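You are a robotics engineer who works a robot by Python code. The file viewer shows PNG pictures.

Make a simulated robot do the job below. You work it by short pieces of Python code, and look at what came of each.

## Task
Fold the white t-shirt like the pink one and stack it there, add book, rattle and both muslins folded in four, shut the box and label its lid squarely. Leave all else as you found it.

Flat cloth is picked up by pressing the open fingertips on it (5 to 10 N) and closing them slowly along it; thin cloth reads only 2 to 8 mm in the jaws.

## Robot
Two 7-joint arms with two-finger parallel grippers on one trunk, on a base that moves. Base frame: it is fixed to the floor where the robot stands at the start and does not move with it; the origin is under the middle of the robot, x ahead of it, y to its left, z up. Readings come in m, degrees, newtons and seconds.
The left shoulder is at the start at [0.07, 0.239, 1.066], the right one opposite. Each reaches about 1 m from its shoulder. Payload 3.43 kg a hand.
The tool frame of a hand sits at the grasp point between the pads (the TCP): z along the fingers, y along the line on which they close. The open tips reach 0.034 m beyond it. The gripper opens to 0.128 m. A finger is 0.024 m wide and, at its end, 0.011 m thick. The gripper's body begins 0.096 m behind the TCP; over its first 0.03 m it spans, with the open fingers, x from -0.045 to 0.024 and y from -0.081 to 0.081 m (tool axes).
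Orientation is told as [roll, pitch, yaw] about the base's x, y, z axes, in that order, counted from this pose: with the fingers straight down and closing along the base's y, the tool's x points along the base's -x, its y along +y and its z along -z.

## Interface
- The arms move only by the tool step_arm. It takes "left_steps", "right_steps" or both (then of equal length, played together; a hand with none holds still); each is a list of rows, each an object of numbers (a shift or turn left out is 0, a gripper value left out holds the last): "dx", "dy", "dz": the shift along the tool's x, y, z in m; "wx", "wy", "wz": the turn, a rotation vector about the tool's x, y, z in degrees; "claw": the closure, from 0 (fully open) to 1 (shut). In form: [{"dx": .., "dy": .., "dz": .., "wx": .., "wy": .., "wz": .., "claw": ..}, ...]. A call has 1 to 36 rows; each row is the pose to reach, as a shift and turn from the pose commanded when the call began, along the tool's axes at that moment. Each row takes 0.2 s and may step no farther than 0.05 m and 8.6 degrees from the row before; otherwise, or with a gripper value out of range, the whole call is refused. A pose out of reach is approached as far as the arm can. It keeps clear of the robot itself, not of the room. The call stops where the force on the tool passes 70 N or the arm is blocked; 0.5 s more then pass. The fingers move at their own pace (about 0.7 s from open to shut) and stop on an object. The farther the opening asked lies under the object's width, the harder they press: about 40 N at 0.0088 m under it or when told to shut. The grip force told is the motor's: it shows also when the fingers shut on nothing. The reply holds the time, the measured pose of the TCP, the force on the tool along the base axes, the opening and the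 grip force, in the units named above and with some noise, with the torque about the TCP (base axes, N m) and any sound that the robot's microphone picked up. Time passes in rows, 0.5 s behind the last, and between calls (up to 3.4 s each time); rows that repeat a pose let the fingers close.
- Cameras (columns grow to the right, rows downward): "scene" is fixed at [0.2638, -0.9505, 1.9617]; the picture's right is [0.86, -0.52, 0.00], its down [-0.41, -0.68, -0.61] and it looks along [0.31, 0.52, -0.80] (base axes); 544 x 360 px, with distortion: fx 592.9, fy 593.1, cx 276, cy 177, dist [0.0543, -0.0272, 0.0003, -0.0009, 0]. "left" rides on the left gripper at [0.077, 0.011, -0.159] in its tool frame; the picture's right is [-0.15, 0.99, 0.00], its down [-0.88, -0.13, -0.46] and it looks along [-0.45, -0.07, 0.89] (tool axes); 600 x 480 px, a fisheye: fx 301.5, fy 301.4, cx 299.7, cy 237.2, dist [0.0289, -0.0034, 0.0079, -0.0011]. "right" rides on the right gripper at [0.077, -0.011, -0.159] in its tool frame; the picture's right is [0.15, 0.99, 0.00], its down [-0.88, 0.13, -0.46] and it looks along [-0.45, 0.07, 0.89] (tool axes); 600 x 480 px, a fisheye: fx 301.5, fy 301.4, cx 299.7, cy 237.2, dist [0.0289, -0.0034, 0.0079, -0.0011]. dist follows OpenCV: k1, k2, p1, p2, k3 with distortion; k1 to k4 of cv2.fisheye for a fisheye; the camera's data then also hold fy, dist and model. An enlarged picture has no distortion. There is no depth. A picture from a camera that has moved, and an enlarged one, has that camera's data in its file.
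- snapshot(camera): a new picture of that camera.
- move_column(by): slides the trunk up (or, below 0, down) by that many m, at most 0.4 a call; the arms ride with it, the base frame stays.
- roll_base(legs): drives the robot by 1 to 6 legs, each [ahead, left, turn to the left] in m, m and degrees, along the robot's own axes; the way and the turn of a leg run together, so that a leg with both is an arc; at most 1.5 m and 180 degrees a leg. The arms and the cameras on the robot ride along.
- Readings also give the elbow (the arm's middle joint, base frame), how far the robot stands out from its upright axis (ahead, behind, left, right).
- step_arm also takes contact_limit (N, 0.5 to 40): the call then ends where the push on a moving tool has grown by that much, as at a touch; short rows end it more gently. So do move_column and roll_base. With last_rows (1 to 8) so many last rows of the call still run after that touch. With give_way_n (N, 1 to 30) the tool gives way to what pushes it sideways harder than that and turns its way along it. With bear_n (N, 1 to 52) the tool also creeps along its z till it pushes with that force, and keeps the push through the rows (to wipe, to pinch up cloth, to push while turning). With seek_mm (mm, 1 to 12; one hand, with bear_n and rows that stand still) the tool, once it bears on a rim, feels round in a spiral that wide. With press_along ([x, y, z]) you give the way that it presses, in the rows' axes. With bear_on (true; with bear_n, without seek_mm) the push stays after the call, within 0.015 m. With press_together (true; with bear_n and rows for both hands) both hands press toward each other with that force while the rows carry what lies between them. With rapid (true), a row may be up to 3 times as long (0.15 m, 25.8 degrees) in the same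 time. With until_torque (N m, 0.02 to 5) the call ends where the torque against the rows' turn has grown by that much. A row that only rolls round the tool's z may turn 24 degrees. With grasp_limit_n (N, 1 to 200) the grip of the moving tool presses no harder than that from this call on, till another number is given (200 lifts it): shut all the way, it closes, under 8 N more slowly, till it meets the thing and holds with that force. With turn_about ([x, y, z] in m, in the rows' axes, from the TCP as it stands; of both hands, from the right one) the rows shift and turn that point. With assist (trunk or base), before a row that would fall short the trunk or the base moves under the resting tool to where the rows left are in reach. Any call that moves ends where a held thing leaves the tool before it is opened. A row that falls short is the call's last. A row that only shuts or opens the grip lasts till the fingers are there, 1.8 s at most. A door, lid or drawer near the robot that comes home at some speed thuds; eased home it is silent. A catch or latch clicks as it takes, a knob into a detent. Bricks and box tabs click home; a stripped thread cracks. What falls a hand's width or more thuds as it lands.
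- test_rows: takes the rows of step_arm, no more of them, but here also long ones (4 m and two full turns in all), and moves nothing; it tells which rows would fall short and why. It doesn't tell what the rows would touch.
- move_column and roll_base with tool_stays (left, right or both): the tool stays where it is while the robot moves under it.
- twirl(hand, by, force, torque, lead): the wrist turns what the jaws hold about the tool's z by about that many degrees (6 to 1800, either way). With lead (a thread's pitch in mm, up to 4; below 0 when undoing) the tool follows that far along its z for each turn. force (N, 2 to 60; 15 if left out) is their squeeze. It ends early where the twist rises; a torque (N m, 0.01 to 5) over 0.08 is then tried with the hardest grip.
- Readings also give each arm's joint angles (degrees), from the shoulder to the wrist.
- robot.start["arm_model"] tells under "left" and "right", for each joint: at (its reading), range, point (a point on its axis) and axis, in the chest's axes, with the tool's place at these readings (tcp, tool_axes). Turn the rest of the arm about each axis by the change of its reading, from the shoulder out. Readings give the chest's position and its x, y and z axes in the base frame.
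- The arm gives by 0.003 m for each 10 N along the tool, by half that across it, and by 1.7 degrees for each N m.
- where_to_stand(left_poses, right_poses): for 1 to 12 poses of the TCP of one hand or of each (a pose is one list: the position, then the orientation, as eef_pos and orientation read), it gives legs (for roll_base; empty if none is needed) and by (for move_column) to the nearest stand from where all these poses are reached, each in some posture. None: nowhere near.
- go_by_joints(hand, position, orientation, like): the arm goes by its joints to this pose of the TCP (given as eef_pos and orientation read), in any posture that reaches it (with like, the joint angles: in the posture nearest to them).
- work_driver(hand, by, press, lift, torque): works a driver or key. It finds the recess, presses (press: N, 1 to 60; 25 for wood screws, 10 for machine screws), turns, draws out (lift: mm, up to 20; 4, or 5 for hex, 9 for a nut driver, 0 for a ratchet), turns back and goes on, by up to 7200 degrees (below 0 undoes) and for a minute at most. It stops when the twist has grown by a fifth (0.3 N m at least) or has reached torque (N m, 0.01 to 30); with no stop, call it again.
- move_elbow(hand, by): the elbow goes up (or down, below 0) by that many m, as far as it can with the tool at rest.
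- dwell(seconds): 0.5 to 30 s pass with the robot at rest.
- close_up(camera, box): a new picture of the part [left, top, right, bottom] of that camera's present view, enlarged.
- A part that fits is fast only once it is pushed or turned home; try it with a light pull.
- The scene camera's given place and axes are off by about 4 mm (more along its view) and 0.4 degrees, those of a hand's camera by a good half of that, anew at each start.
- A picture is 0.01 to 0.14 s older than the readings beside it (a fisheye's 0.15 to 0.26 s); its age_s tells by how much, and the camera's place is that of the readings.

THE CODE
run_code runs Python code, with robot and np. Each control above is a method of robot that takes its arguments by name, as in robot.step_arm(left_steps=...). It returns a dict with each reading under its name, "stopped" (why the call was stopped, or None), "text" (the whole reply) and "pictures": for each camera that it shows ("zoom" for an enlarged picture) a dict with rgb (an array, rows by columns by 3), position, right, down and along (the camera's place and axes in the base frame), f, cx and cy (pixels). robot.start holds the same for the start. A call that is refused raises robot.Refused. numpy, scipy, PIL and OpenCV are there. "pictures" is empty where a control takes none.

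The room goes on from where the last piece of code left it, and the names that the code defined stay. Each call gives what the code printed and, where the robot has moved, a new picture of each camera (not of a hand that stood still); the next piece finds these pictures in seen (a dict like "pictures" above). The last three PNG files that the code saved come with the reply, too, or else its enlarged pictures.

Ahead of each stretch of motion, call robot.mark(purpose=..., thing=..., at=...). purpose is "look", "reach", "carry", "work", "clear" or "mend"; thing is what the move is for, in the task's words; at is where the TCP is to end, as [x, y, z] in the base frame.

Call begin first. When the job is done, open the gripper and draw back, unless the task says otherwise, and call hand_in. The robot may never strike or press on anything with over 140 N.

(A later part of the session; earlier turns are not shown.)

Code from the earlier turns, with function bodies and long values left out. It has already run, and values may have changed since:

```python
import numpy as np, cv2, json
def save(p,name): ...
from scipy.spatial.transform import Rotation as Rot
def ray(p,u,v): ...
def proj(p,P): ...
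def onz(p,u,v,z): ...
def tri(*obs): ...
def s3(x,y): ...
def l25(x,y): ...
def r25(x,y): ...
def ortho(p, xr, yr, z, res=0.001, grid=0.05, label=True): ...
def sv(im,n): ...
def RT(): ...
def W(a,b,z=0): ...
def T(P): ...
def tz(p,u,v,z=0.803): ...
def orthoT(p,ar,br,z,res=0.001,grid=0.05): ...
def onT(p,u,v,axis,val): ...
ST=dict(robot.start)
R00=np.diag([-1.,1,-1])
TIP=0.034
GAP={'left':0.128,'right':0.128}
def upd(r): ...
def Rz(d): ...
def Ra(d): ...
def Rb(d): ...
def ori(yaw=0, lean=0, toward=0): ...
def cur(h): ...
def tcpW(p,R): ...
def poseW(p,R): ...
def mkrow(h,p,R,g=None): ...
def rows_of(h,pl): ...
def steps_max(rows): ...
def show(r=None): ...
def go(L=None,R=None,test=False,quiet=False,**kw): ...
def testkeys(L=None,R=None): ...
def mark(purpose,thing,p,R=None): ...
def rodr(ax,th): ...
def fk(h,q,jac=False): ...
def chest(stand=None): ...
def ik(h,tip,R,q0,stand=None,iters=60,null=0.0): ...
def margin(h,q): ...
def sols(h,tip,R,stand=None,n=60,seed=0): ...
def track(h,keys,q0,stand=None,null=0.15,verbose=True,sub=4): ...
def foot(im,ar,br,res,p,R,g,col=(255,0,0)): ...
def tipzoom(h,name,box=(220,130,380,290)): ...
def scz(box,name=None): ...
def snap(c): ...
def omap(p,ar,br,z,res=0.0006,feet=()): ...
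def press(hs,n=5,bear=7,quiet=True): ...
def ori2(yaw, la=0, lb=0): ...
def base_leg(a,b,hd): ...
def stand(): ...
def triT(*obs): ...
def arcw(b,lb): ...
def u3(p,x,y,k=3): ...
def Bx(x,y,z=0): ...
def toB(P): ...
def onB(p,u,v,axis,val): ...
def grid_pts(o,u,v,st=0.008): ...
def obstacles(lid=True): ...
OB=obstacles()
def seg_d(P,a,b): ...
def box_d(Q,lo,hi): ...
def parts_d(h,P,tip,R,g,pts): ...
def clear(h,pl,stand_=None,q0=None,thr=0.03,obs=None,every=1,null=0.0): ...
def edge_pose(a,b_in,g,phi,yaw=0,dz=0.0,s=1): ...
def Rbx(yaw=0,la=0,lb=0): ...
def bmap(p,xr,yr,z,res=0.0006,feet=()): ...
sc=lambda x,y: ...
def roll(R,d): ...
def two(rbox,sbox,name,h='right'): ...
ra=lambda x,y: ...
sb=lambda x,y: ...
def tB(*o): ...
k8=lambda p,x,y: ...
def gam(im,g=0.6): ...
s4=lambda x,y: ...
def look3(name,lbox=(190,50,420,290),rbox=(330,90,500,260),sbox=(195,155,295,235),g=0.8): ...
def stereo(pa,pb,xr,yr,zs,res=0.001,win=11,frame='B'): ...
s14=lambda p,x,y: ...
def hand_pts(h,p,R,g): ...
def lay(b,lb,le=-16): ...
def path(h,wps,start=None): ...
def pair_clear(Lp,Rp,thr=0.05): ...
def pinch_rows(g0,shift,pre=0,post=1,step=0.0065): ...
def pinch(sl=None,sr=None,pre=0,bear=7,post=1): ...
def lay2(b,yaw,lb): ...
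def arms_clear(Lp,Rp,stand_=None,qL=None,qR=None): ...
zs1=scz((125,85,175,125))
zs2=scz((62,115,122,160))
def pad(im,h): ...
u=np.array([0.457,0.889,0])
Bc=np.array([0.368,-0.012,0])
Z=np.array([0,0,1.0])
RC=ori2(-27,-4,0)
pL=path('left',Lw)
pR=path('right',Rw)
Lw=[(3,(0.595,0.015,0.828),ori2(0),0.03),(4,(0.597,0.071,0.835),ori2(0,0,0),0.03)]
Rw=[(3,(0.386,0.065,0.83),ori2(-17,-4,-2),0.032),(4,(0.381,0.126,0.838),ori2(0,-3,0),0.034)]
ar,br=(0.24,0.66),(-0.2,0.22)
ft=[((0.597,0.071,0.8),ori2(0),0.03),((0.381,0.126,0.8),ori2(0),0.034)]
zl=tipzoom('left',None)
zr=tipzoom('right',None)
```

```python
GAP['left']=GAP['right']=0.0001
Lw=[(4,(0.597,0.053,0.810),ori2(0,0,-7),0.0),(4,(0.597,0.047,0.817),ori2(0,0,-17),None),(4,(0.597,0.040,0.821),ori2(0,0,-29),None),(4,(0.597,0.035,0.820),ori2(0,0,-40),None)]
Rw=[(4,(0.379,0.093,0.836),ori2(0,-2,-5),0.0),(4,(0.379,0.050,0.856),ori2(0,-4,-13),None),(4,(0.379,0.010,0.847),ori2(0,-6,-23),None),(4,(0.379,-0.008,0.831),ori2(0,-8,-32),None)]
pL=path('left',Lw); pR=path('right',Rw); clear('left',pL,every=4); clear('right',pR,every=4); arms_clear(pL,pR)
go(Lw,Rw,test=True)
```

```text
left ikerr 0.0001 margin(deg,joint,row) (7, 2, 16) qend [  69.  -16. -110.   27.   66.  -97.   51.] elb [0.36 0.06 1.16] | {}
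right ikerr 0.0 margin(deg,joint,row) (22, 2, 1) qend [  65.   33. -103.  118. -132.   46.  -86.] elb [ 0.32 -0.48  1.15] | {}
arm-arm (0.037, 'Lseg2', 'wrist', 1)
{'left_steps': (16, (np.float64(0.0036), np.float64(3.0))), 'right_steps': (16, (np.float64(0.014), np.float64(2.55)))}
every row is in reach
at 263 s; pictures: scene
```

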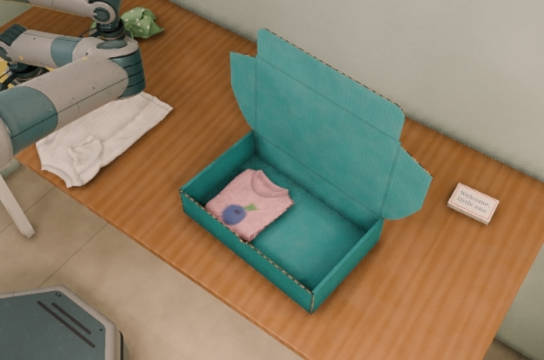

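```python
Lw=[(4,(0.597,0.053,0.810),ori2(0,-2,-7),0.0),(4,(0.597,0.047,0.817),ori2(0,-4,-17),None),(4,(0.597,0.040,0.821),ori2(0,-6,-29),None),(4,(0.597,0.035,0.821),ori2(0,-8,-40),None)]
r=go(Lw,Rw)
ar,br=(0.24,0.66),(-0.2,0.22)
sv(np.hstack([omap(snap('left'),ar,br,0.806,0.0005),omap(snap('right'),ar,br,0.806,0.0005)]),'o1.png')
```

```text
left tip [0.5967 0.0334 0.8186] z [ 0.11  0.64 -0.76] y [-0.09  0.77  0.64] F [-0.2  1.1  0.6] gap 0.0041 gf 6.5 J [70.5, -9.8, -108.5, 44.9, 60.7, -98.2, 65.3] elb [0.38 0.11 1.16]
right tip [ 0.3793 -0.01    0.8288] z [ 0.12  0.52 -0.84] y [-0.08  0.85  0.52] F [ 0.4 -1.6  1.8] gap 0.0041 gf 5.8 J [64.2, 33.2, -102.6, 118.6, -133.0, 47.2, -86.1] elb [ 0.32 -0.48  1.14]
t 268.0 stopped None
  > left joints allow a turn about the tool's z of: [240.0, -110.0]
  > right joints allow a turn about the tool's z of: [330.0, -140.0]
at 268 s; pictures: scene, right, left, o1.png
```

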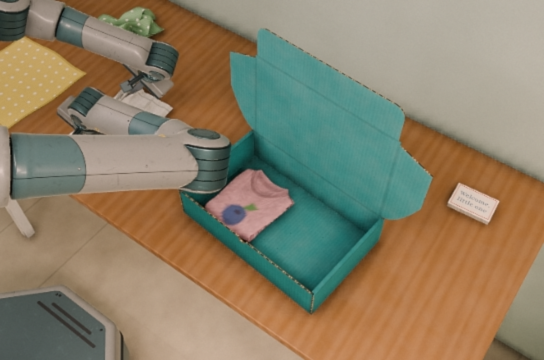

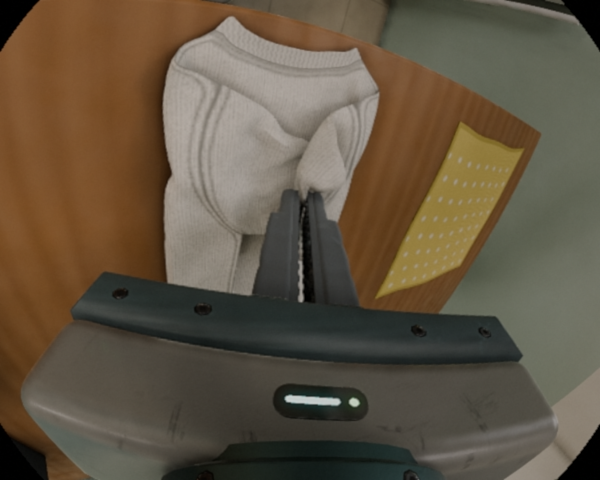

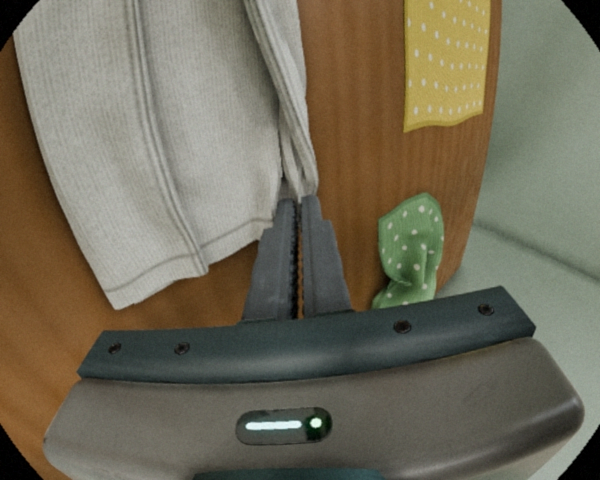

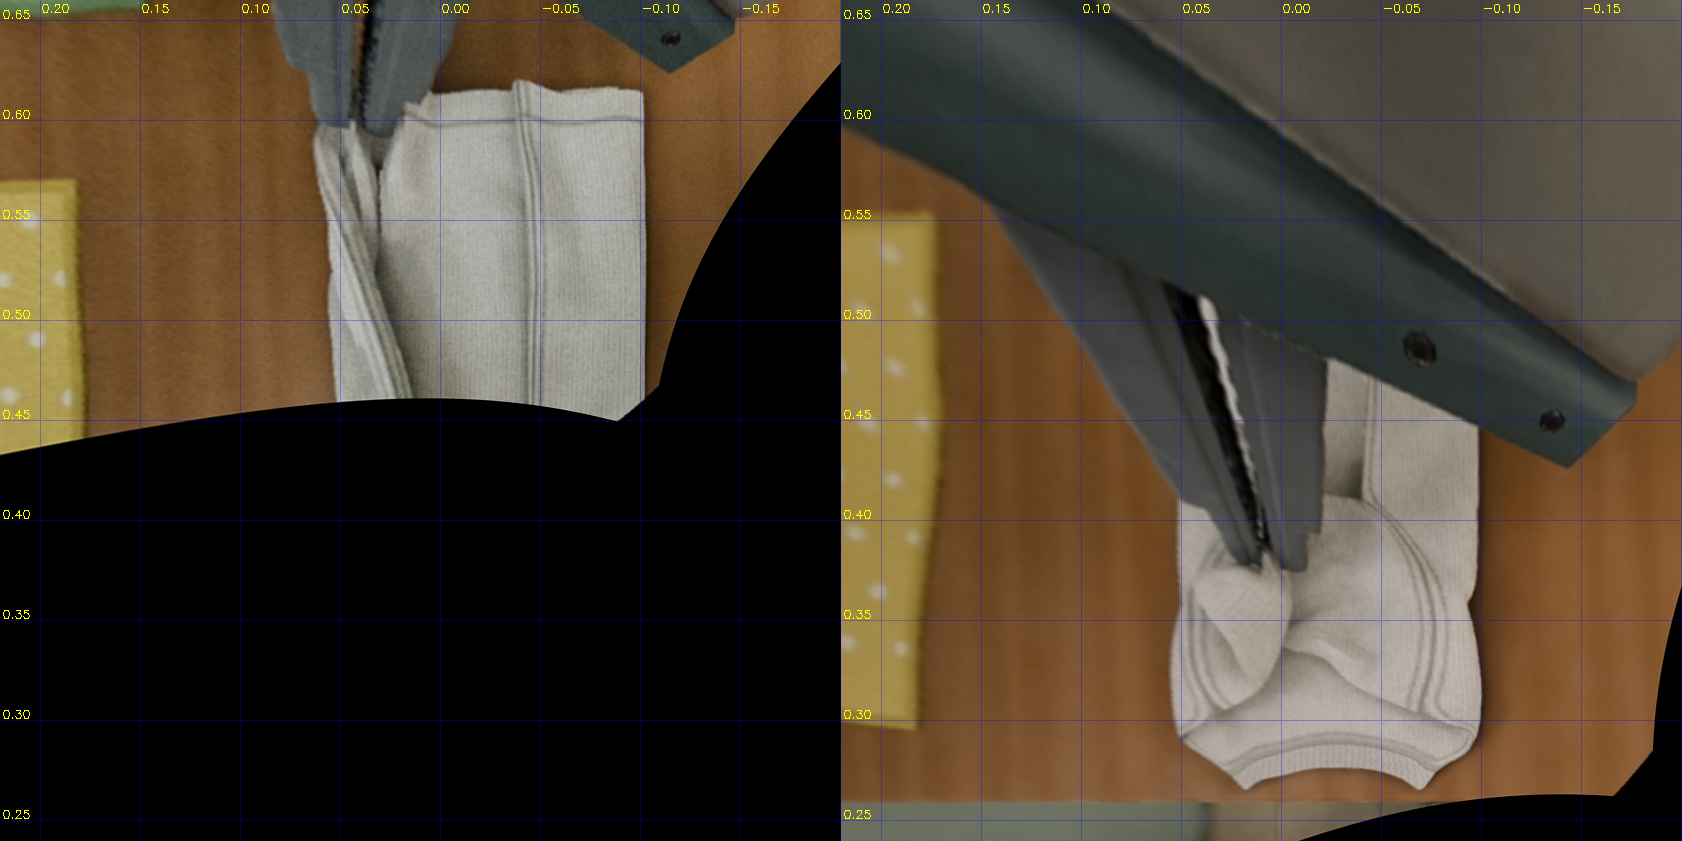

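```python
mark('clear','white t-shirt',(0.597,0.0,0.848))
Lw=[(3,(0.597,0.028,0.829),None,0.020),(3,(0.597,0.003,0.841),ori2(0,-7,-32),0.028),(4,(0.595,0.005,0.852),ori2(0,-3,-8),0.034)]
Rw=[(3,(0.379,-0.017,0.839),None,0.020),(3,(0.379,-0.043,0.851),ori2(0,-7,-28),0.028),(4,(0.379,-0.04,0.862),ori2(0,-4,-10),0.036)]
r=go(Lw,Rw)
ar,br=(0.24,0.66),(-0.2,0.22)
sv(np.hstack([omap(snap('left'),ar,br,0.808,0.0005),omap(snap('right'),ar,br,0.808,0.0005)]),'o1.png')
zl=robot.close_up(camera='left',box=[230,90,410,270])['pictures']['zoom']
zr=robot.close_up(camera='right',box=[260,80,440,260])['pictures']['zoom']
sv(np.hstack([zl['rgb'],zr['rgb']]),'z1.png')
```

```text
left tip [0.5942 0.0054 0.8522] z [ 0.05  0.14 -0.99] y [-0.    0.99  0.14] F [-0.8 -0.   0.4] gap 0.034 gf 0.1 J [74.7, 9.3, -94.8, 70.4, 71.7, -84.1, 64.1] elb [0.4  0.25 1.2 ]
right tip [ 0.379  -0.0401  0.8624] z [ 0.07  0.18 -0.98] y [-0.01  0.98  0.18] F [-0.1 -1.   0. ] gap 0.0363 gf 0.0 J [76.2, 24.1, -105.3, 119.3, -117.7, 69.3, -79.5] elb [ 0.38 -0.42  1.21]
t 270.7 stopped None
  > left joints allow a turn about the tool's z of: [230.0, -150.0]
  > right joints allow a turn about the tool's z of: [290.0, -120.0]
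at 271 s; pictures: scene, right, left, o1.png, z1.png
```

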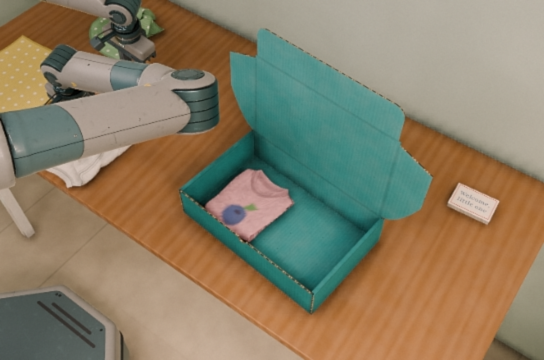

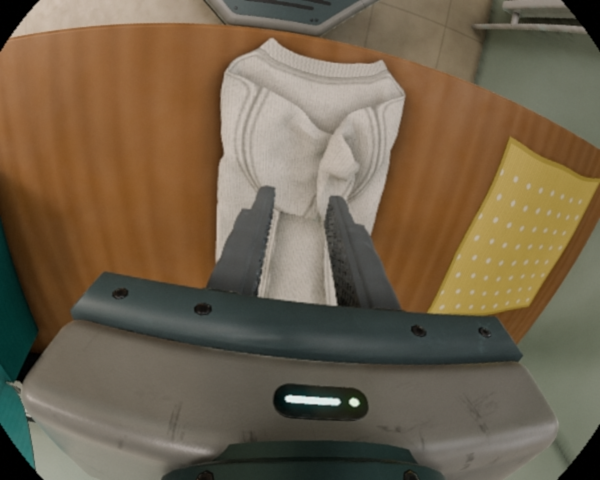

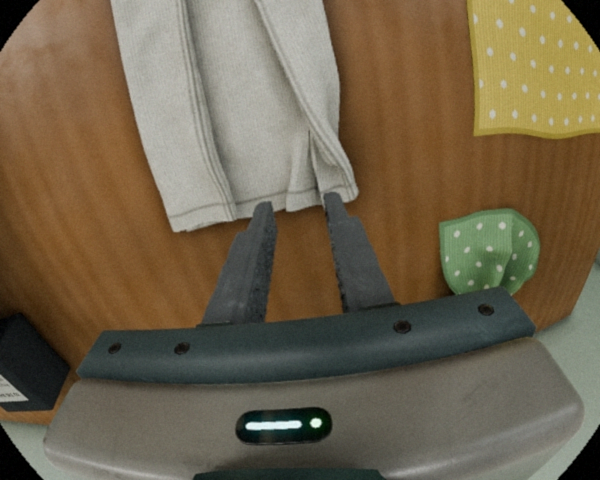

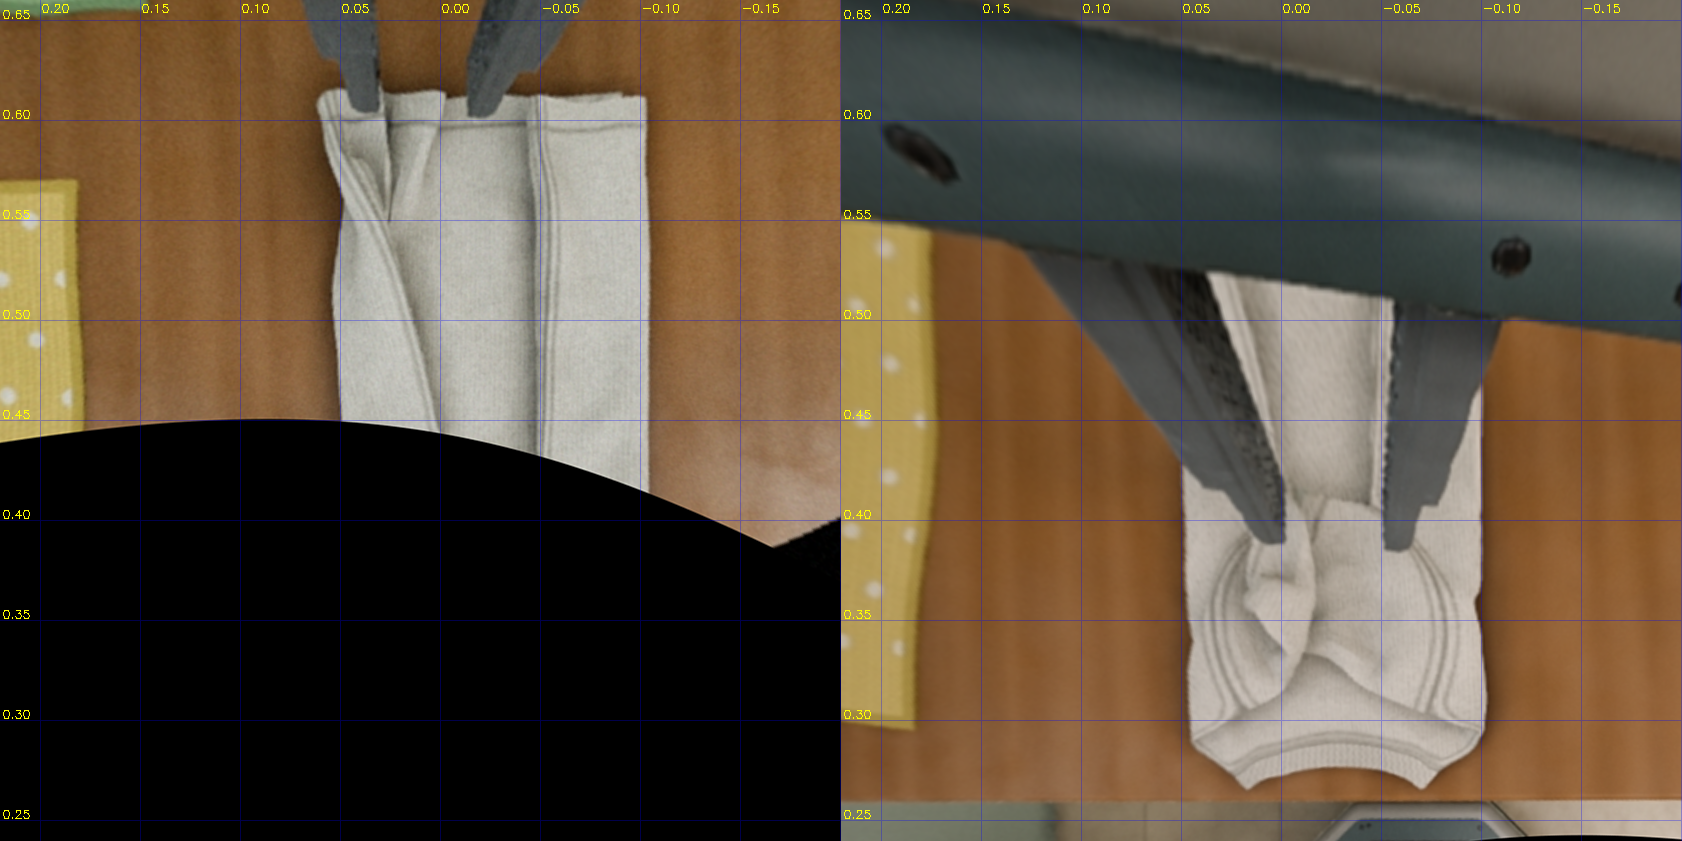

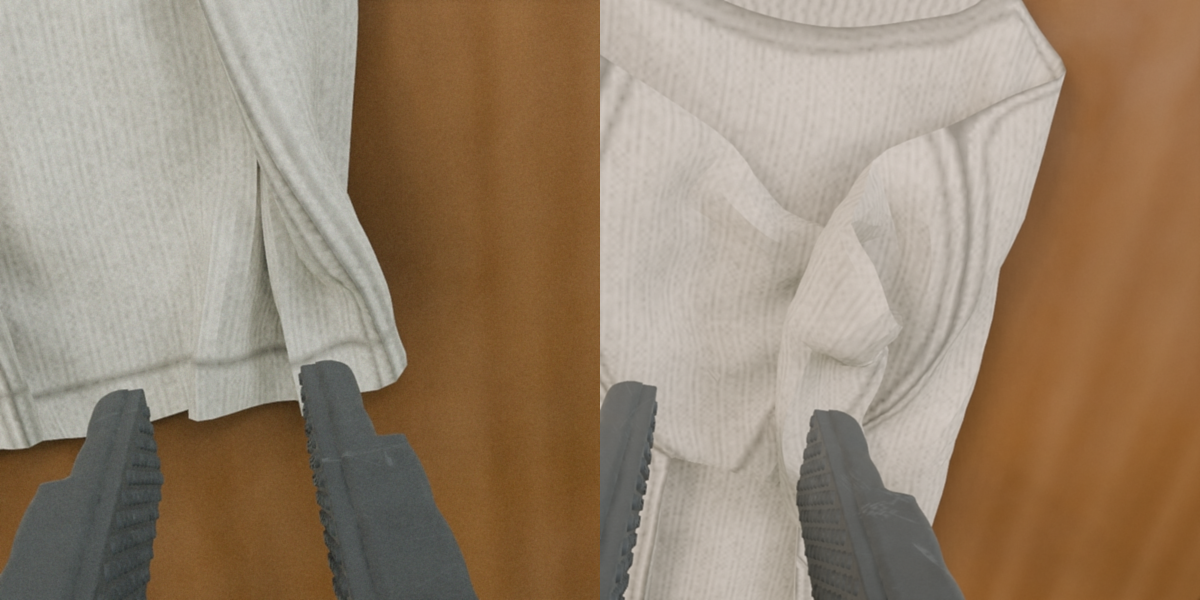

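```python
mark('mend','white t-shirt',(0.592,-0.022,0.812))
Lw=[(3,(0.591,0.045,0.843),ori2(0,-2,-4),0.044),(3,(0.591,0.046,0.8125),ori2(0,-2,-4),0.044),(5,(0.591,0.0305,0.813),None,0.013),(3,(0.591,0.008,0.815),ori2(0,-2,0),0.030),(4,(0.591,-0.024,0.8125),None,0.030),(3,(0.591,-0.03,0.845),ori2(-12,-2,0),0.030)]
Rw=[(3,(0.370,-0.003,0.852),ori2(0,-4,-2),0.044),(3,(0.370,-0.001,0.819),ori2(0,-4,0),0.044),(5,(0.370,-0.015,0.820),None,0.016),(3,(0.370,-0.037,0.822),None,0.030),(4,(0.370,-0.068,0.8185),None,0.030),(3,(0.375,-0.085,0.853),ori2(-12,-4,-3),0.030)]
pL=path('left',Lw); pR=path('right',Rw); clear('left',pL,every=4); clear('right',pR,every=4); arms_clear(pL,pR)
r=go(Lw,Rw)
ar,br=(0.24,0.66),(-0.2,0.22)
sv(np.hstack([omap(snap('left'),ar,br,0.808,0.0005),omap(snap('right'),ar,br,0.808,0.0005)]),'o1.png')
zl=robot.close_up(camera='left',box=[270,90,450,270])['pictures']['zoom']
zr=robot.close_up(camera='right',box=[280,70,460,250])['pictures']['zoom']
sv(np.hstack([zl['rgb'],zr['rgb']]),'z1.png')
```

```text
left ikerr 0.0001 margin(deg,joint,row) (32, 2, 21) qend [ 73.   9. -93.  69.  74. -78.  50.] elb [0.4  0.25 1.19] | {}
right ikerr 0.0001 margin(deg,joint,row) (24, 4, 21) qend [  76.   26. -107.  120. -117.   75.  -68.] elb [ 0.38 -0.43  1.21] | {}
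arm-arm (0.045, 'Lhand', 'block', 1)
left tip [ 0.5914 -0.0296  0.8447] z [ 0.04 -0.   -1.  ] y [0.21 0.98 0.01] F [-0.6  0.1 -0.1] gap 0.03 gf 0.0 J [72.5, 9.5, -91.7, 70.1, 73.0, -78.9, 50.6] elb [0.39 0.25 1.18]
right tip [ 0.3747 -0.0842  0.8526] z [ 0.07  0.05 -1.  ] y [0.21 0.98 0.07] F [-0.9 -0.8 -0.1] gap 0.03 gf 0.1 J [75.6, 25.5, -106.1, 120.3, -117.7, 75.7, -67.8] elb [ 0.37 -0.43  1.21]
t 280.7 stopped None
  > left joints allow a turn about the tool's z of: [220.0, -160.0]
  > right joints allow a turn about the tool's z of: [270.0, -120.0]
at 281 s; pictures: scene, right, left, o1.png, z1.png
```

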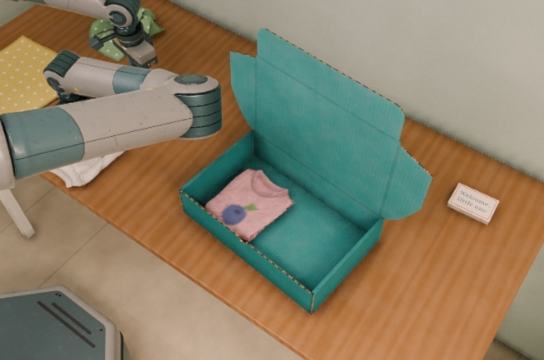

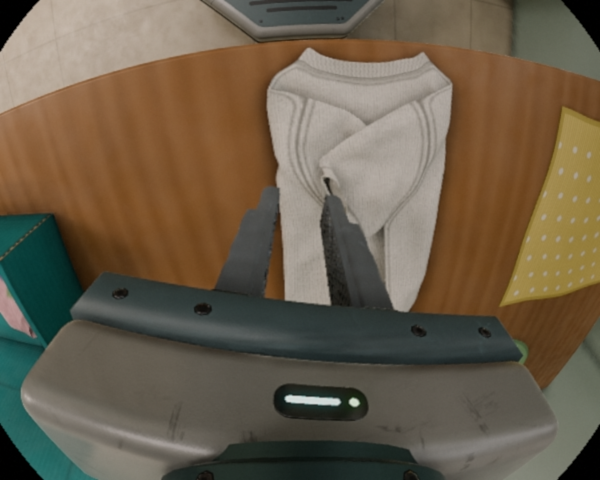

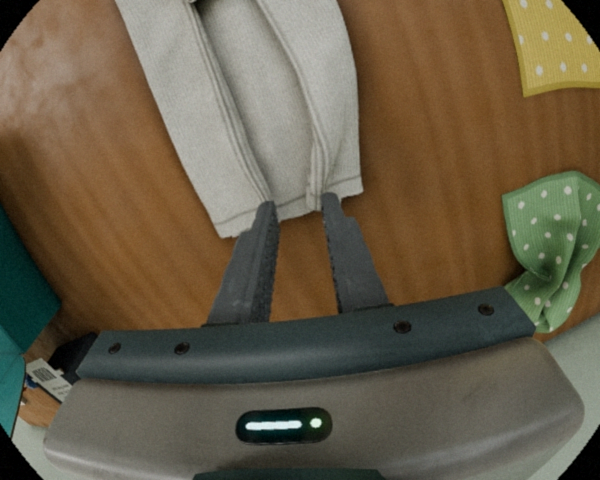

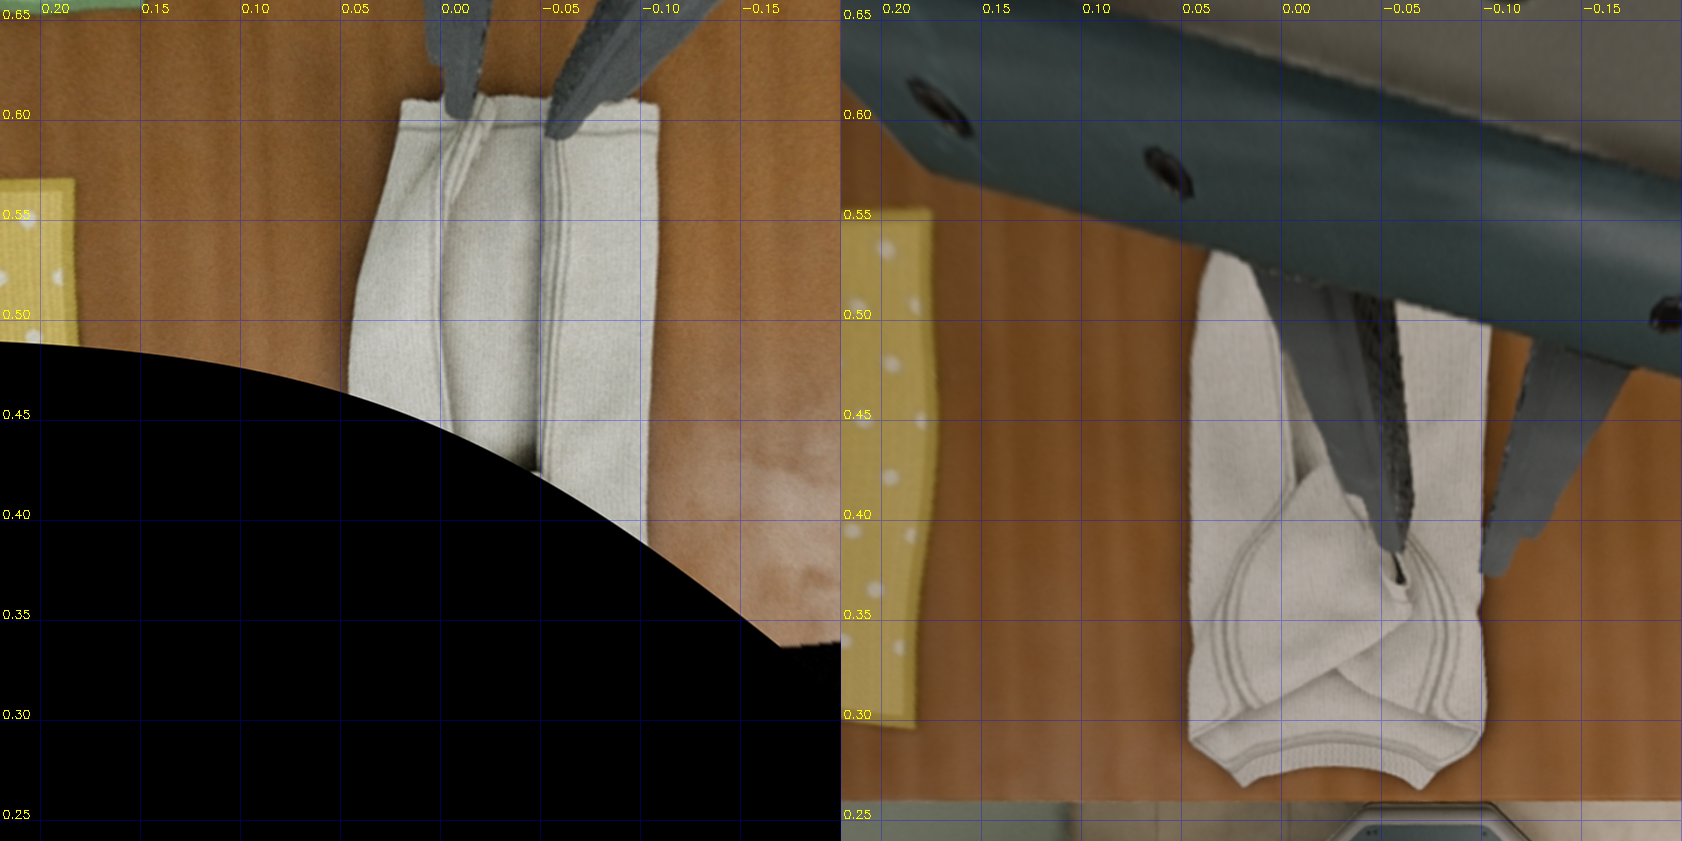

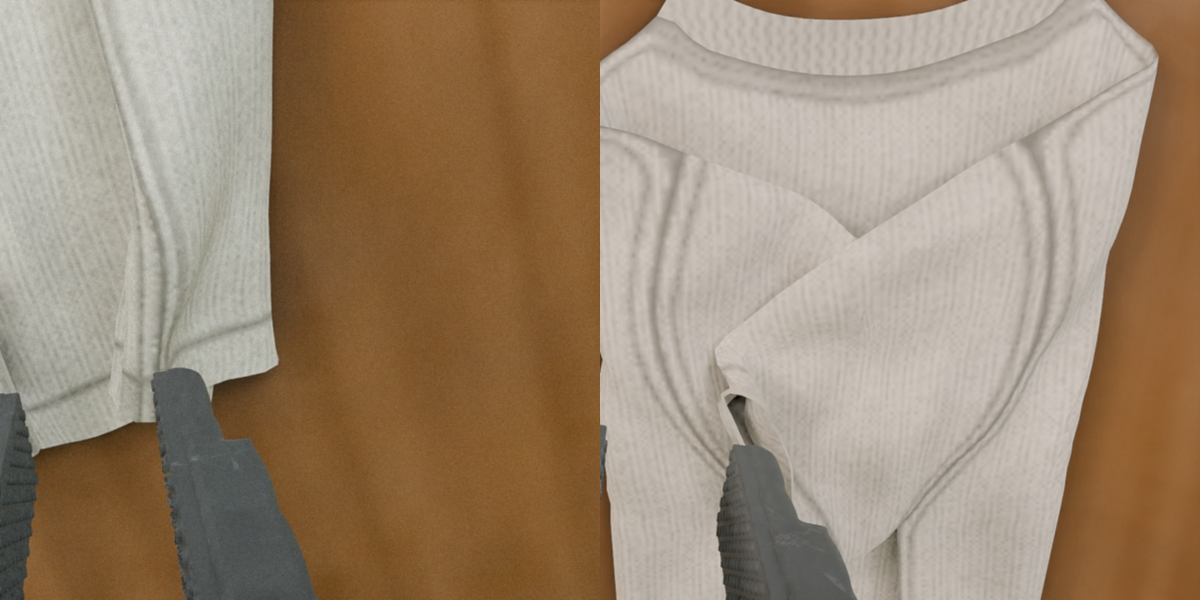

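```python
def two_way(keys,bl,br_,lb=13):
    L=[(n,(a,bl if np.isscalar(bl) else bl[i],z),ori2(-90,la,lb),g) for i,(n,a,z,la,g) in enumerate(keys)]
    R=[(n,(a,br_ if np.isscalar(br_) else br_[i],z),ori2(-90,la,-lb),g) for i,(n,a,z,la,g) in enumerate(keys)]
    return L,R
LA=[(6,(0.592,0.0,0.858),ori2(-55,-1,10),0.036),(8,(0.589,0.008,0.842),ori2(-90,0,13),0.036)]
RA=[(6,(0.48,-0.105,0.865),ori2(-55,-2,-11),0.036),(8,(0.589,-0.091,0.842),ori2(-90,0,-13),0.036)]
keys=[(3,0.589,0.805,0,0.036),(4,0.55,0.85,-2,0),(4,0.50,0.90,-8,0),(4,0.44,0.915,-17,0),(4,0.365,0.89,-27,0),(4,0.32,0.84,-36,0),(5,0.29,0.86,-30,0.03),(5,0.32,0.82,-5,0.04),(6,0.278,0.785,-45,0.07),(5,0.256,0.806,-45,0.01),(6,0.30,0.92,-25,0.01),(6,0.40,1.0,-10,0.01)]
L2,R2=two_way(keys,0.015,-0.085)
pL=path('left',LA+L2); pR=path('right',RA+R2)
for st in [None,(-0.14,-0.03,0,1.314),(-0.14,-0.03,0,1.25),(-0.18,-0.03,0,1.22)]:
    print(st); clear('left',pL,st,every=2); clear('right',pR,st,every=2); arms_clear(pL,pR,st)
testkeys([(w[1],w[2]) for w in LA+L2],[(w[1],w[2]) for w in RA+R2])
print({k:v for k,v in ST.items() if 'stand' in k or 'chest' in k})
```

```text
None
left ikerr 0.0326 margin(deg,joint,row) (0, 4, 42) qend [ 71.  31. -77. 130.  68. -90.   3.] elb [0.35 0.41 1.19] | {}
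right ikerr 0.0554 margin(deg,joint,row) (0, 5, 35) qend [ 126.   11. -147.  131. -116.   23.   34.] elb [ 0.35 -0.33  1.54] | {}
arm-arm (0.013, 'Lhand', 'cam', 13)
(-0.14, -0.03, 0, 1.314)
left ikerr 0.0001 margin(deg,joint,row) (3, 4, 62) qend [ 75.  31. -80. 119.  71. -84.  -6.] elb [0.3  0.41 1.22] | {}
right ikerr 0.0557 margin(deg,joint,row) (0, 5, 36) qend [ 124.   12. -147.  120.  -94.   22.    8.] elb [ 0.29 -0.34  1.53] | {}
arm-arm (0.013, 'Lhand', 'cam', 13)
(-0.14, -0.03, 0, 1.25)
left ikerr 0.0228 margin(deg,joint,row) (0, 4, 42) qend [ 79.  31. -75. 119.  77. -89.  -5.] elb [0.31 0.4  1.19] | {}
right ikerr 0.0601 margin(deg,joint,row) (0, 5, 37) qend [ 132.   13. -145.  120.  -75.   24.   -8.] elb [ 0.26 -0.35  1.51] | {}
arm-arm (0.013, 'Lhand', 'cam', 13)
(-0.18, -0.03, 0, 1.22)
left ikerr 0.0044 margin(deg,joint,row) (0, 4, 60) qend [ 84.  30. -76. 112.  82. -88. -10.] elb [0.27 0.4  1.19] | {}
right ikerr 0.0504 margin(deg,joint,row) (0, 5, 52) qend [ 130.   17. -140.  113.  -65.   33.  -20.] elb [ 0.22 -0.37  1.47] | {}
arm-arm (0.013, 'Lhand', 'cam', 13)
left hand would fall short: row 13, 14 (row 13: joint 4 at its end (1 is at the shoulder); short by 0.076 m and 12.0 degrees; another posture of the arm reaches the last pose; with assist the robot looks for a place from which the rows are in reach)
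right hand would fall short: row 8, 9, 11, 12, 13, 14 (row 8: joint 5 at its end (1 is at the shoulder); short by 0.041 m and 6.0 degrees; another posture of the arm reaches the last pose; with assist the robot looks for a place from which the rows are in reach)
{'stands out': [0.72, 0.3, 0.35, 0.47], 'chest position': [-0.0589, -0.0581, 1.3142], 'chest axes': [[0.9201, 0.3916, -0.0046], [-0.3916, 0.9201, 0.0004], [0.0044, 0.0014, 1.0]]}
at 281 s; pictures: scene
```

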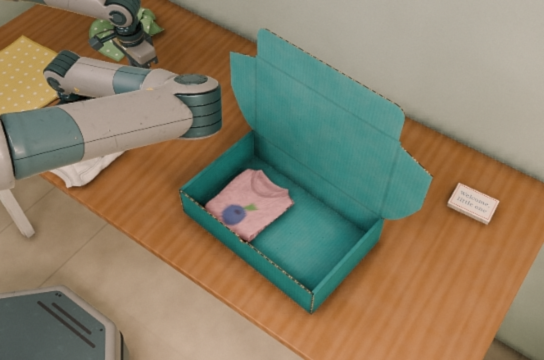

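```python
def best_branch(h,tip,R,st,sign,n=25):
    S=[(margin(h,q).min(),q,pts) for q,pts in sols(h,tip,R,st,n=n) if np.sign(q[5])==sign and q[2]<0]
    if not S: return None
    out=[]
    for m,q,pts in sorted(S,key=lambda s:-s[0])[:2]:
        q,e,pts=ik(h,tip,R,q,st,iters=80,null=0.15)
        if e<1e-3: out.append((round(margin(h,q).min()),q.round(0).tolist(),pts[3].round(2).tolist()))
    return max(out) if out else None
for st in [(-0.081,-0.03,0,1.314),(-0.18,-0.03,0,1.25),(-0.18,-0.12,0,1.25),(-0.28,-0.1,0,1.2)]:
    print(st)
    print('  fold end  now-branch',best_branch('right',(0.32,-0.085,0.84),ori2(-90,-36,-13),st,1))
    print('  scoop     now-branch',best_branch('right',(0.278,-0.085,0.785),ori2(-90,-45,-13),st,1))
    print('  scoop     mirrored  ',best_branch('right',(0.278,-0.085,0.785),ori2(90,-45,-10),st,-1))
    print('  scoop     left      ',best_branch('left',(0.278,0.025,0.785),ori2(-90,-45,10),st,-1))
```

```text
(-0.081, -0.03, 0, 1.314)
  fold end  now-branch None
  scoop     now-branch None
  scoop     mirrored   (12, [-16.0, 21.0, -50.0, 132.0, -29.0, -69.0, -39.0], [-0.11, -0.4, 0.92])
  scoop     left       (13, [1.0, 30.0, -72.0, 131.0, -30.0, -81.0, -19.0], [0.01, 0.4, 0.93])
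(-0.18, -0.03, 0, 1.25)
  fold end  now-branch None
  scoop     now-branch None
  scoop     mirrored   (10, [-5.0, 14.0, -41.0, 134.0, -14.0, -81.0, -51.0], [-0.12, -0.35, 0.83])
  scoop     left       (10, [28.0, 31.0, -81.0, 134.0, -10.0, -91.0, -10.0], [0.07, 0.4, 0.92])
(-0.18, -0.12, 0, 1.25)
  fold end  now-branch None
  scoop     now-branch (4, [-6.0, 2.0, -44.0, 127.0, 160.0, 79.0, -56.0], [-0.13, -0.35, 0.82])
  scoop     mirrored   (18, [-2.0, 4.0, -49.0, 126.0, -24.0, -83.0, -50.0], [-0.1, -0.36, 0.82])
  scoop     left       (6, [29.0, 46.0, -81.0, 138.0, -8.0, -80.0, -6.0], [0.05, 0.41, 0.97])
(-0.28, -0.1, 0, 1.2)
  fold end  now-branch (18, [77.0, 24.0, -100.0, 119.0, -146.0, 76.0, 11.0], [0.18, -0.48, 1.1])
  scoop     now-branch None
  scoop     mirrored   (21, [42.0, 21.0, -77.0, 123.0, 4.0, -92.0, -11.0], [0.07, -0.46, 0.9])
  scoop     left       (13, [44.0, 42.0, -79.0, 131.0, 8.0, -80.0, -9.0], [0.03, 0.4, 0.96])
at 281 s; pictures: none, as the robot has not moved
```

```python
LA=[(6,(0.592,0.0,0.858),ori2(-55,-1,8),0.036),(6,(0.589,0.008,0.845),ori2(-90,0,10),0.036)]
RA=[(6,(0.37,-0.16,0.92),ori2(10,-4,-3),0.036),(6,(0.37,-0.21,0.94),ori2(30,-4,-5),0.036)]
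qL=clear('left',path('left',LA)); qR=clear('right',path('right',RA))
pE,RE=(0.50,-0.13,0.93),ori2(90,-2,-10)
q1,e,pts=ik('right',pE,RE,[75,22,-100,100,62,-75,20],None,iters=100); print(q1.round(0),e)
c_,Rc_=chest(); _,_,ptsL=ik('left',*path('left',LA)[-1][:2],qL)
def seg_pts(pts,tip): return np.vstack([np.linspace(pts[1],pts[3],8),np.linspace(pts[3],pts[5],8),np.linspace(pts[5],tip,8)])
PL=seg_pts(ptsL,np.array(LA[-1][1]))
for s in np.linspace(0,1,11):
    q=qR+(q1-qR)*s; p,Rr,pp=fk('right',q); P=Rc_@p+c_; Rw_=Rc_@Rr; pp=pp@Rc_.T+c_; tip=P+TIP*Rw_[:,2]
    d=min(v.min() for v in parts_d('right',PL,tip,Rw_,0.036,pp).values())-0.06
    do=min(v.min() for O in OB.values() for v in parts_d('right',O,tip,Rw_,0.036,pp).values())
    print(round(s,1),tip.round(2),'left',round(d,3),'obs',round(do,3))
```

```text
left ikerr 0.0 margin(deg,joint,row) (33, 2, 1) qend [ 73.  18. -92.  74.  82. -70. -34.] elb [0.39 0.31 1.19] | {}
right ikerr 0.0 margin(deg,joint,row) (12, 4, 12) qend [  90.   46. -110.  132. -108.   70. -121.] elb [ 0.31 -0.56  1.3 ] | {}
[ 82.  34. -97. 105.  82. -70. -18.] 5.533243899772063e-06
0.0 [ 0.37 -0.21  0.94] left 0.223 obs 0.113
0.1 [ 0.32 -0.13  0.96] left 0.205 obs 0.19
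0.2 [ 0.3  -0.06  1.01] left 0.173 obs 0.204
0.3 [0.32 0.01 1.07] left 0.14 obs 0.196
0.4 [0.39 0.05 1.12] left 0.081 obs 0.187
0.5 [0.47 0.06 1.14] left 0.016 obs 0.176
0.6 [0.55 0.04 1.13] left -0.024 obs 0.164
0.7 [ 0.6  -0.    1.08] left -0.021 obs 0.135
0.8 [ 0.61 -0.05  1.02] left 0.016 obs 0.086
0.9 [ 0.57 -0.1   0.96] left 0.047 obs 0.077
1.0 [ 0.5  -0.13  0.93] left 0.092 obs 0.103
at 281 s; pictures: none, as the robot has not moved
```

```python
def sim_flip(qR,pE,RE,PL):
    q1,e,pts=ik('right',pE,RE,[85,42,-105,125,70,-70,-10],None,iters=100); print(q1.round(0),e)
    p0=Rc_@fk('right',qR)[0]+c_; p1=Rc_@fk('right',q1)[0]+c_; out=[]
    for s in np.linspace(0,1,11):
        q=qR+(q1-qR)*s; p,Rr,pp=fk('right',q); P=Rc_@p+c_; Rw_=Rc_@Rr; pp=pp@Rc_.T+c_; tip=P+TIP*Rw_[:,2]
        d=min(v.min() for v in parts_d('right',PL,tip,Rw_,0.036,pp).values())-0.06
        do=min(v.min() for O in OB.values() for v in parts_d('right',O,tip,Rw_,0.036,pp).values())
        out.append((d,do,seg_d(P[None],p0,p1)[0],tip[2]))
    out=np.array(out); print('left',out[:,0].min().round(3),'obs',out[:,1].min().round(3),'off line',out[:,2].max().round(3),'minz',out[:,3].min().round(3))
    return q1
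for p0_,R0f,pE,RE in [((0.36,-0.20,0.93),ori2(20,-4,-5),(0.40,-0.19,0.93),ori2(90,-4,-10)),((0.36,-0.20,0.93),ori2(10,-4,-20),(0.42,-0.15,0.93),ori2(90,-4,-25)),((0.36,-0.17,0.92),ori2(10,-4,-25),(0.42,-0.13,0.92),ori2(90,-4,-30))]:
    qR=clear('right',path('right',[(10,p0_,R0f,0.036)])); sim_flip(qR,pE,RE,PL)
```

```text
right ikerr 0.0 margin(deg,joint,row) (11, 4, 10) qend [  88.   45. -110.  133. -111.   70. -108.] elb [ 0.32 -0.55  1.29] | {}
[  84.   47. -104.  127.   73.  -68.   -7.] 2.2026882081786237e-06
left 0.05 obs 0.12 off line 0.267 minz 0.93
right ikerr 0.0 margin(deg,joint,row) (11, 4, 9) qend [  83.   56. -107.  133. -109.   56. -111.] elb [ 0.25 -0.61  1.28] | {}
[  79.   49. -100.  122.   77.  -53.  -18.] 1.760214302240206e-06
left 0.063 obs 0.114 off line 0.198 minz 0.93
right ikerr 0.0 margin(deg,joint,row) (12, 4, 9) qend [  81.   54. -107.  131. -111.   50. -111.] elb [ 0.26 -0.6   1.26] | {}
[  76.   49. -100.  120.   78.  -48.  -20.] 2.685304250739806e-05
left 0.06 obs 0.113 off line 0.182 minz 0.92
at 281 s; pictures: none, as the robot has not moved
```

```python
mark('reach','white t-shirt',(0.589,0.008,0.805))
LA=[(6,(0.592,0.0,0.858),ori2(-55,-1,8),0.036),(5,(0.589,0.008,0.845),ori2(-90,0,10),0.036)]
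RA=[(5,(0.37,-0.13,0.895),ori2(0,-4,-14),0.036),(6,(0.36,-0.17,0.92),ori2(10,-4,-25),0.036)]
r=go(LA,RA,quiet=True)
def poseW(tip,R):
    Rb_=RT()@R
    return [float(x) for x in W(*(np.array(tip)-TIP*R[:,2]))],[float(x) for x in Rot.from_matrix(Rb_@R00.T).as_euler('xyz',degrees=True)]
print(poseW(*cur('right')),ST['right_eef_pos'],ST['right_orientation'])
pos,o=poseW((0.42,-0.13,0.92),ori2(90,-4,-30))
r=upd(robot.go_by_joints(hand='right',position=pos,orientation=o,like=[76,49,-100,120,78,-48,-20])); show(r)
RA=[(5,(0.54,-0.105,0.875),ori2(90,-2,-17),0.036),(4,(0.589,-0.092,0.845),ori2(90,0,-10),0.036)]
pR=path('right',RA); clear('right',pR); arms_clear(path('left',[(9,None,None,None)]),pR)
```

```text
([0.40199999999999997, -0.03060000000000001, 0.9508], [24.299999999999994, -8.2, 31.999999999999993]) [0.402, -0.0306, 0.9508] [24.3, -8.2, 32.0]
left tip [0.5891 0.008  0.8446] z [ 0.   -0.17 -0.99] y [1. 0. 0.] F [-0.2 -0.   0.4] gap 0.0363 gf 0.0 J [73.1, 18.8, -93.0, 75.1, 81.9, -69.4, -33.4] elb [0.38 0.32 1.19]
right tip [ 0.4202 -0.1297  0.9199] z [ 0.06  0.5  -0.87] y [-1.    0.   -0.07] F [-0.3 -1.5  1.9] gap 0.0363 gf 0.0 J [78.4, 48.6, -102.3, 121.1, 76.9, -46.5, -18.0] elb [ 0.29 -0.57  1.25]
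t 289.4 stopped None
right ikerr 0.0 margin(deg,joint,row) (28, 4, 1) qend [  79.   20. -105.   76.   91.  -61.  -35.] elb [ 0.39 -0.39  1.23] | {}
arm-arm (0.016, 'Lhand', 'block', 9)
at 289 s; pictures: scene, right, left
```

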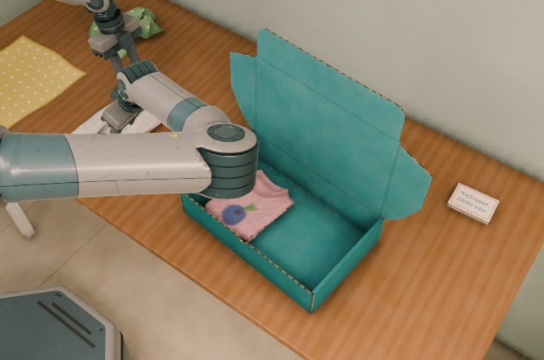

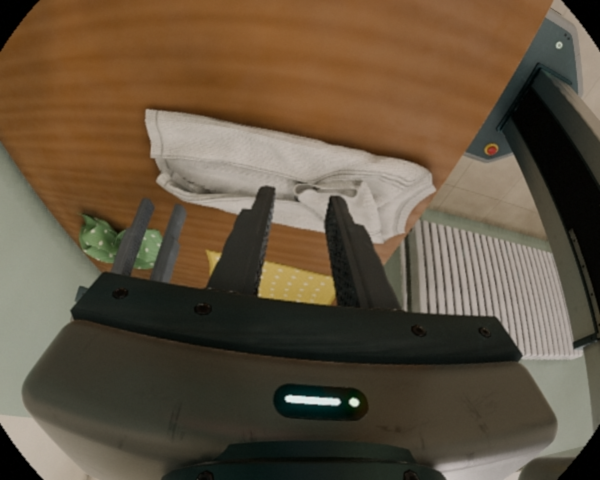

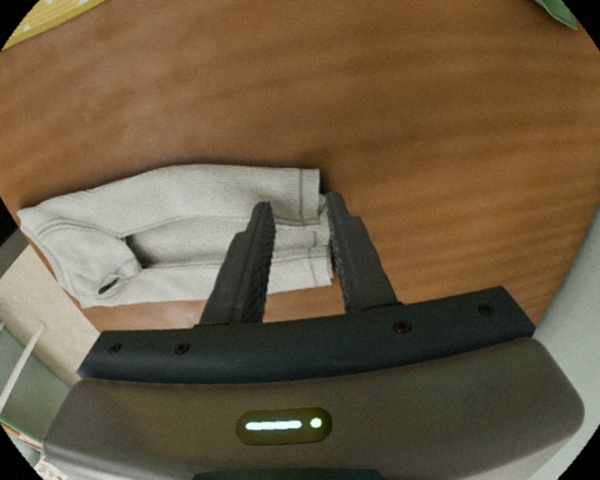

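```python
r=go(None,RA)
ar,br=(0.46,0.66),(-0.16,0.10)
ft=[((0.589,0.008,0.8),ori2(-90),0.036),((0.589,-0.092,0.8),ori2(90),0.036)]
sv(np.hstack([omap(snap('left'),ar,br,0.806,0.0003,ft),omap(snap('right'),ar,br,0.806,0.0003,ft)]),'o1.png')
```

```text
left tip [0.5892 0.0086 0.8446] z [-0.   -0.17 -0.98] y [ 1.  0. -0.] F [-0.1  0.   0.1] gap 0.0363 gf 0.0 J [73.2, 18.9, -93.0, 75.3, 81.8, -69.4, -33.3] elb [0.38 0.32 1.19]
right tip [ 0.5887 -0.092   0.8444] z [-0.    0.18 -0.98] y [-1.  0.  0.] F [-0.5 -1.1  0.5] gap 0.0363 gf 0.1 J [79.2, 21.0, -103.8, 76.9, 89.7, -61.8, -33.9] elb [ 0.39 -0.39  1.23]
t 292.3 stopped None
  > right joints allow a turn about the tool's z of: [200.0, -130.0]
at 292 s; pictures: scene, right, o1.png
```

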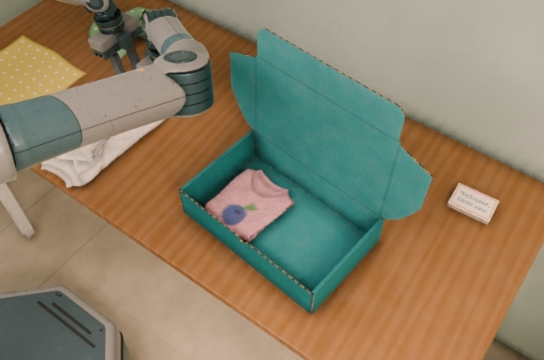

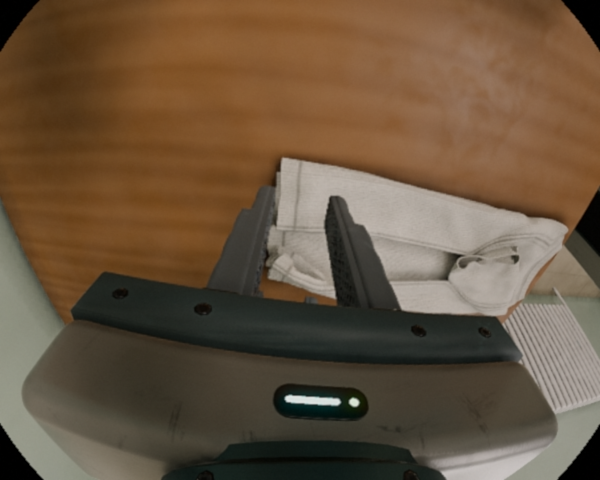

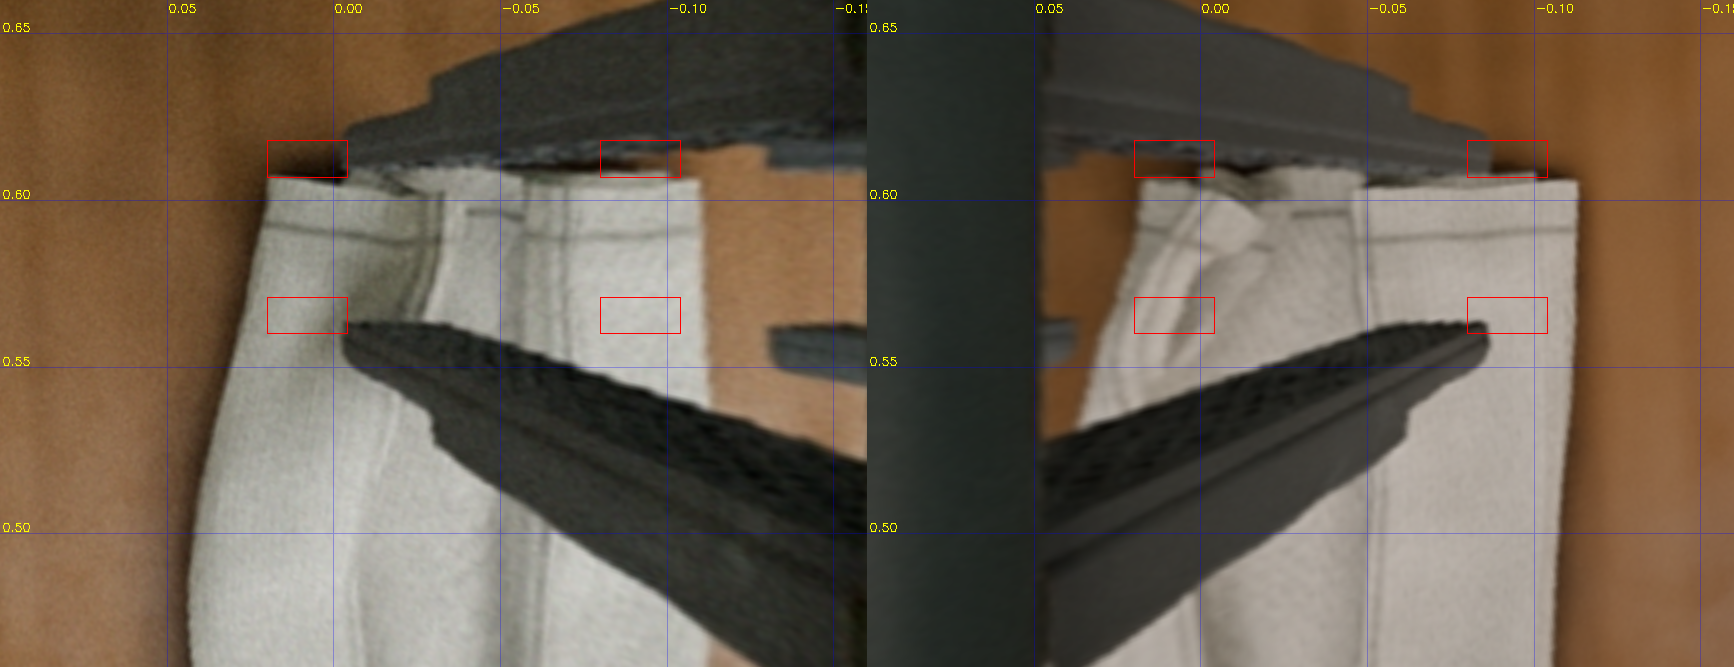

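```python
r=go([(4,(0.583,0.003,0.811),ori2(-90,0,11),0.035)],[(4,(0.583,-0.094,0.811),ori2(90,0,-11),0.035)],quiet=True)
r=press(['left','right'],quiet=False)
mark('work','white t-shirt',(0.32,0.015,0.835))
r=pinch(-1,1)
zl=tipzoom('left',None); zr=tipzoom('right',None); sv(gam(np.hstack([zl['rgb'],zr['rgb']]),0.8),'z1.png')
```

```text
left tip [0.5828 0.0018 0.8065] z [-0.   -0.19 -0.98] y [ 1. -0. -0.] F [-1.   0.3  5.4] gap 0.0329 gf 0.4 J [69.7, 17.7, -93.1, 72.7, 80.1, -66.5, -34.7] elb [0.38 0.31 1.17]
right tip [ 0.5831 -0.0924  0.8047] z [ 0.    0.19 -0.98] y [-1. -0. -0.] F [ 0.2 -1.7  5.7] gap 0.0329 gf 0.2 J [75.4, 20.4, -103.9, 74.5, 87.7, -59.2, -35.6] elb [ 0.38 -0.39  1.2 ]
t 296.3 stopped None
  > left joints allow a turn about the tool's z of: [130.0, -210.0]
  > right joints allow a turn about the tool's z of: [210.0, -130.0]
left tip [0.5691 0.0007 0.8064] z [ 0.   -0.19 -0.98] y [ 1. -0.  0.] F [1.6 0.1 6.7] gap 0.0063 gf 12.4 J [69.4, 18.8, -93.4, 76.4, 78.4, -66.4, -31.7] elb [0.38 0.32 1.17]
right tip [ 0.5691 -0.0917  0.8045] z [ 0.    0.19 -0.98] y [-1.   -0.   -0.01] F [ 0.9 -1.2  7. ] gap 0.0033 gf 4.5 J [75.4, 21.6, -104.3, 78.3, 85.7, -58.6, -32.5] elb [ 0.38 -0.4   1.2 ]
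t 297.7 stopped None
  > left joints allow a turn about the tool's z of: [140.0, -210.0]
  > right joints allow a turn about the tool's z of: [210.0, -130.0]
at 298 s; pictures: scene, right, left, z1.png
```

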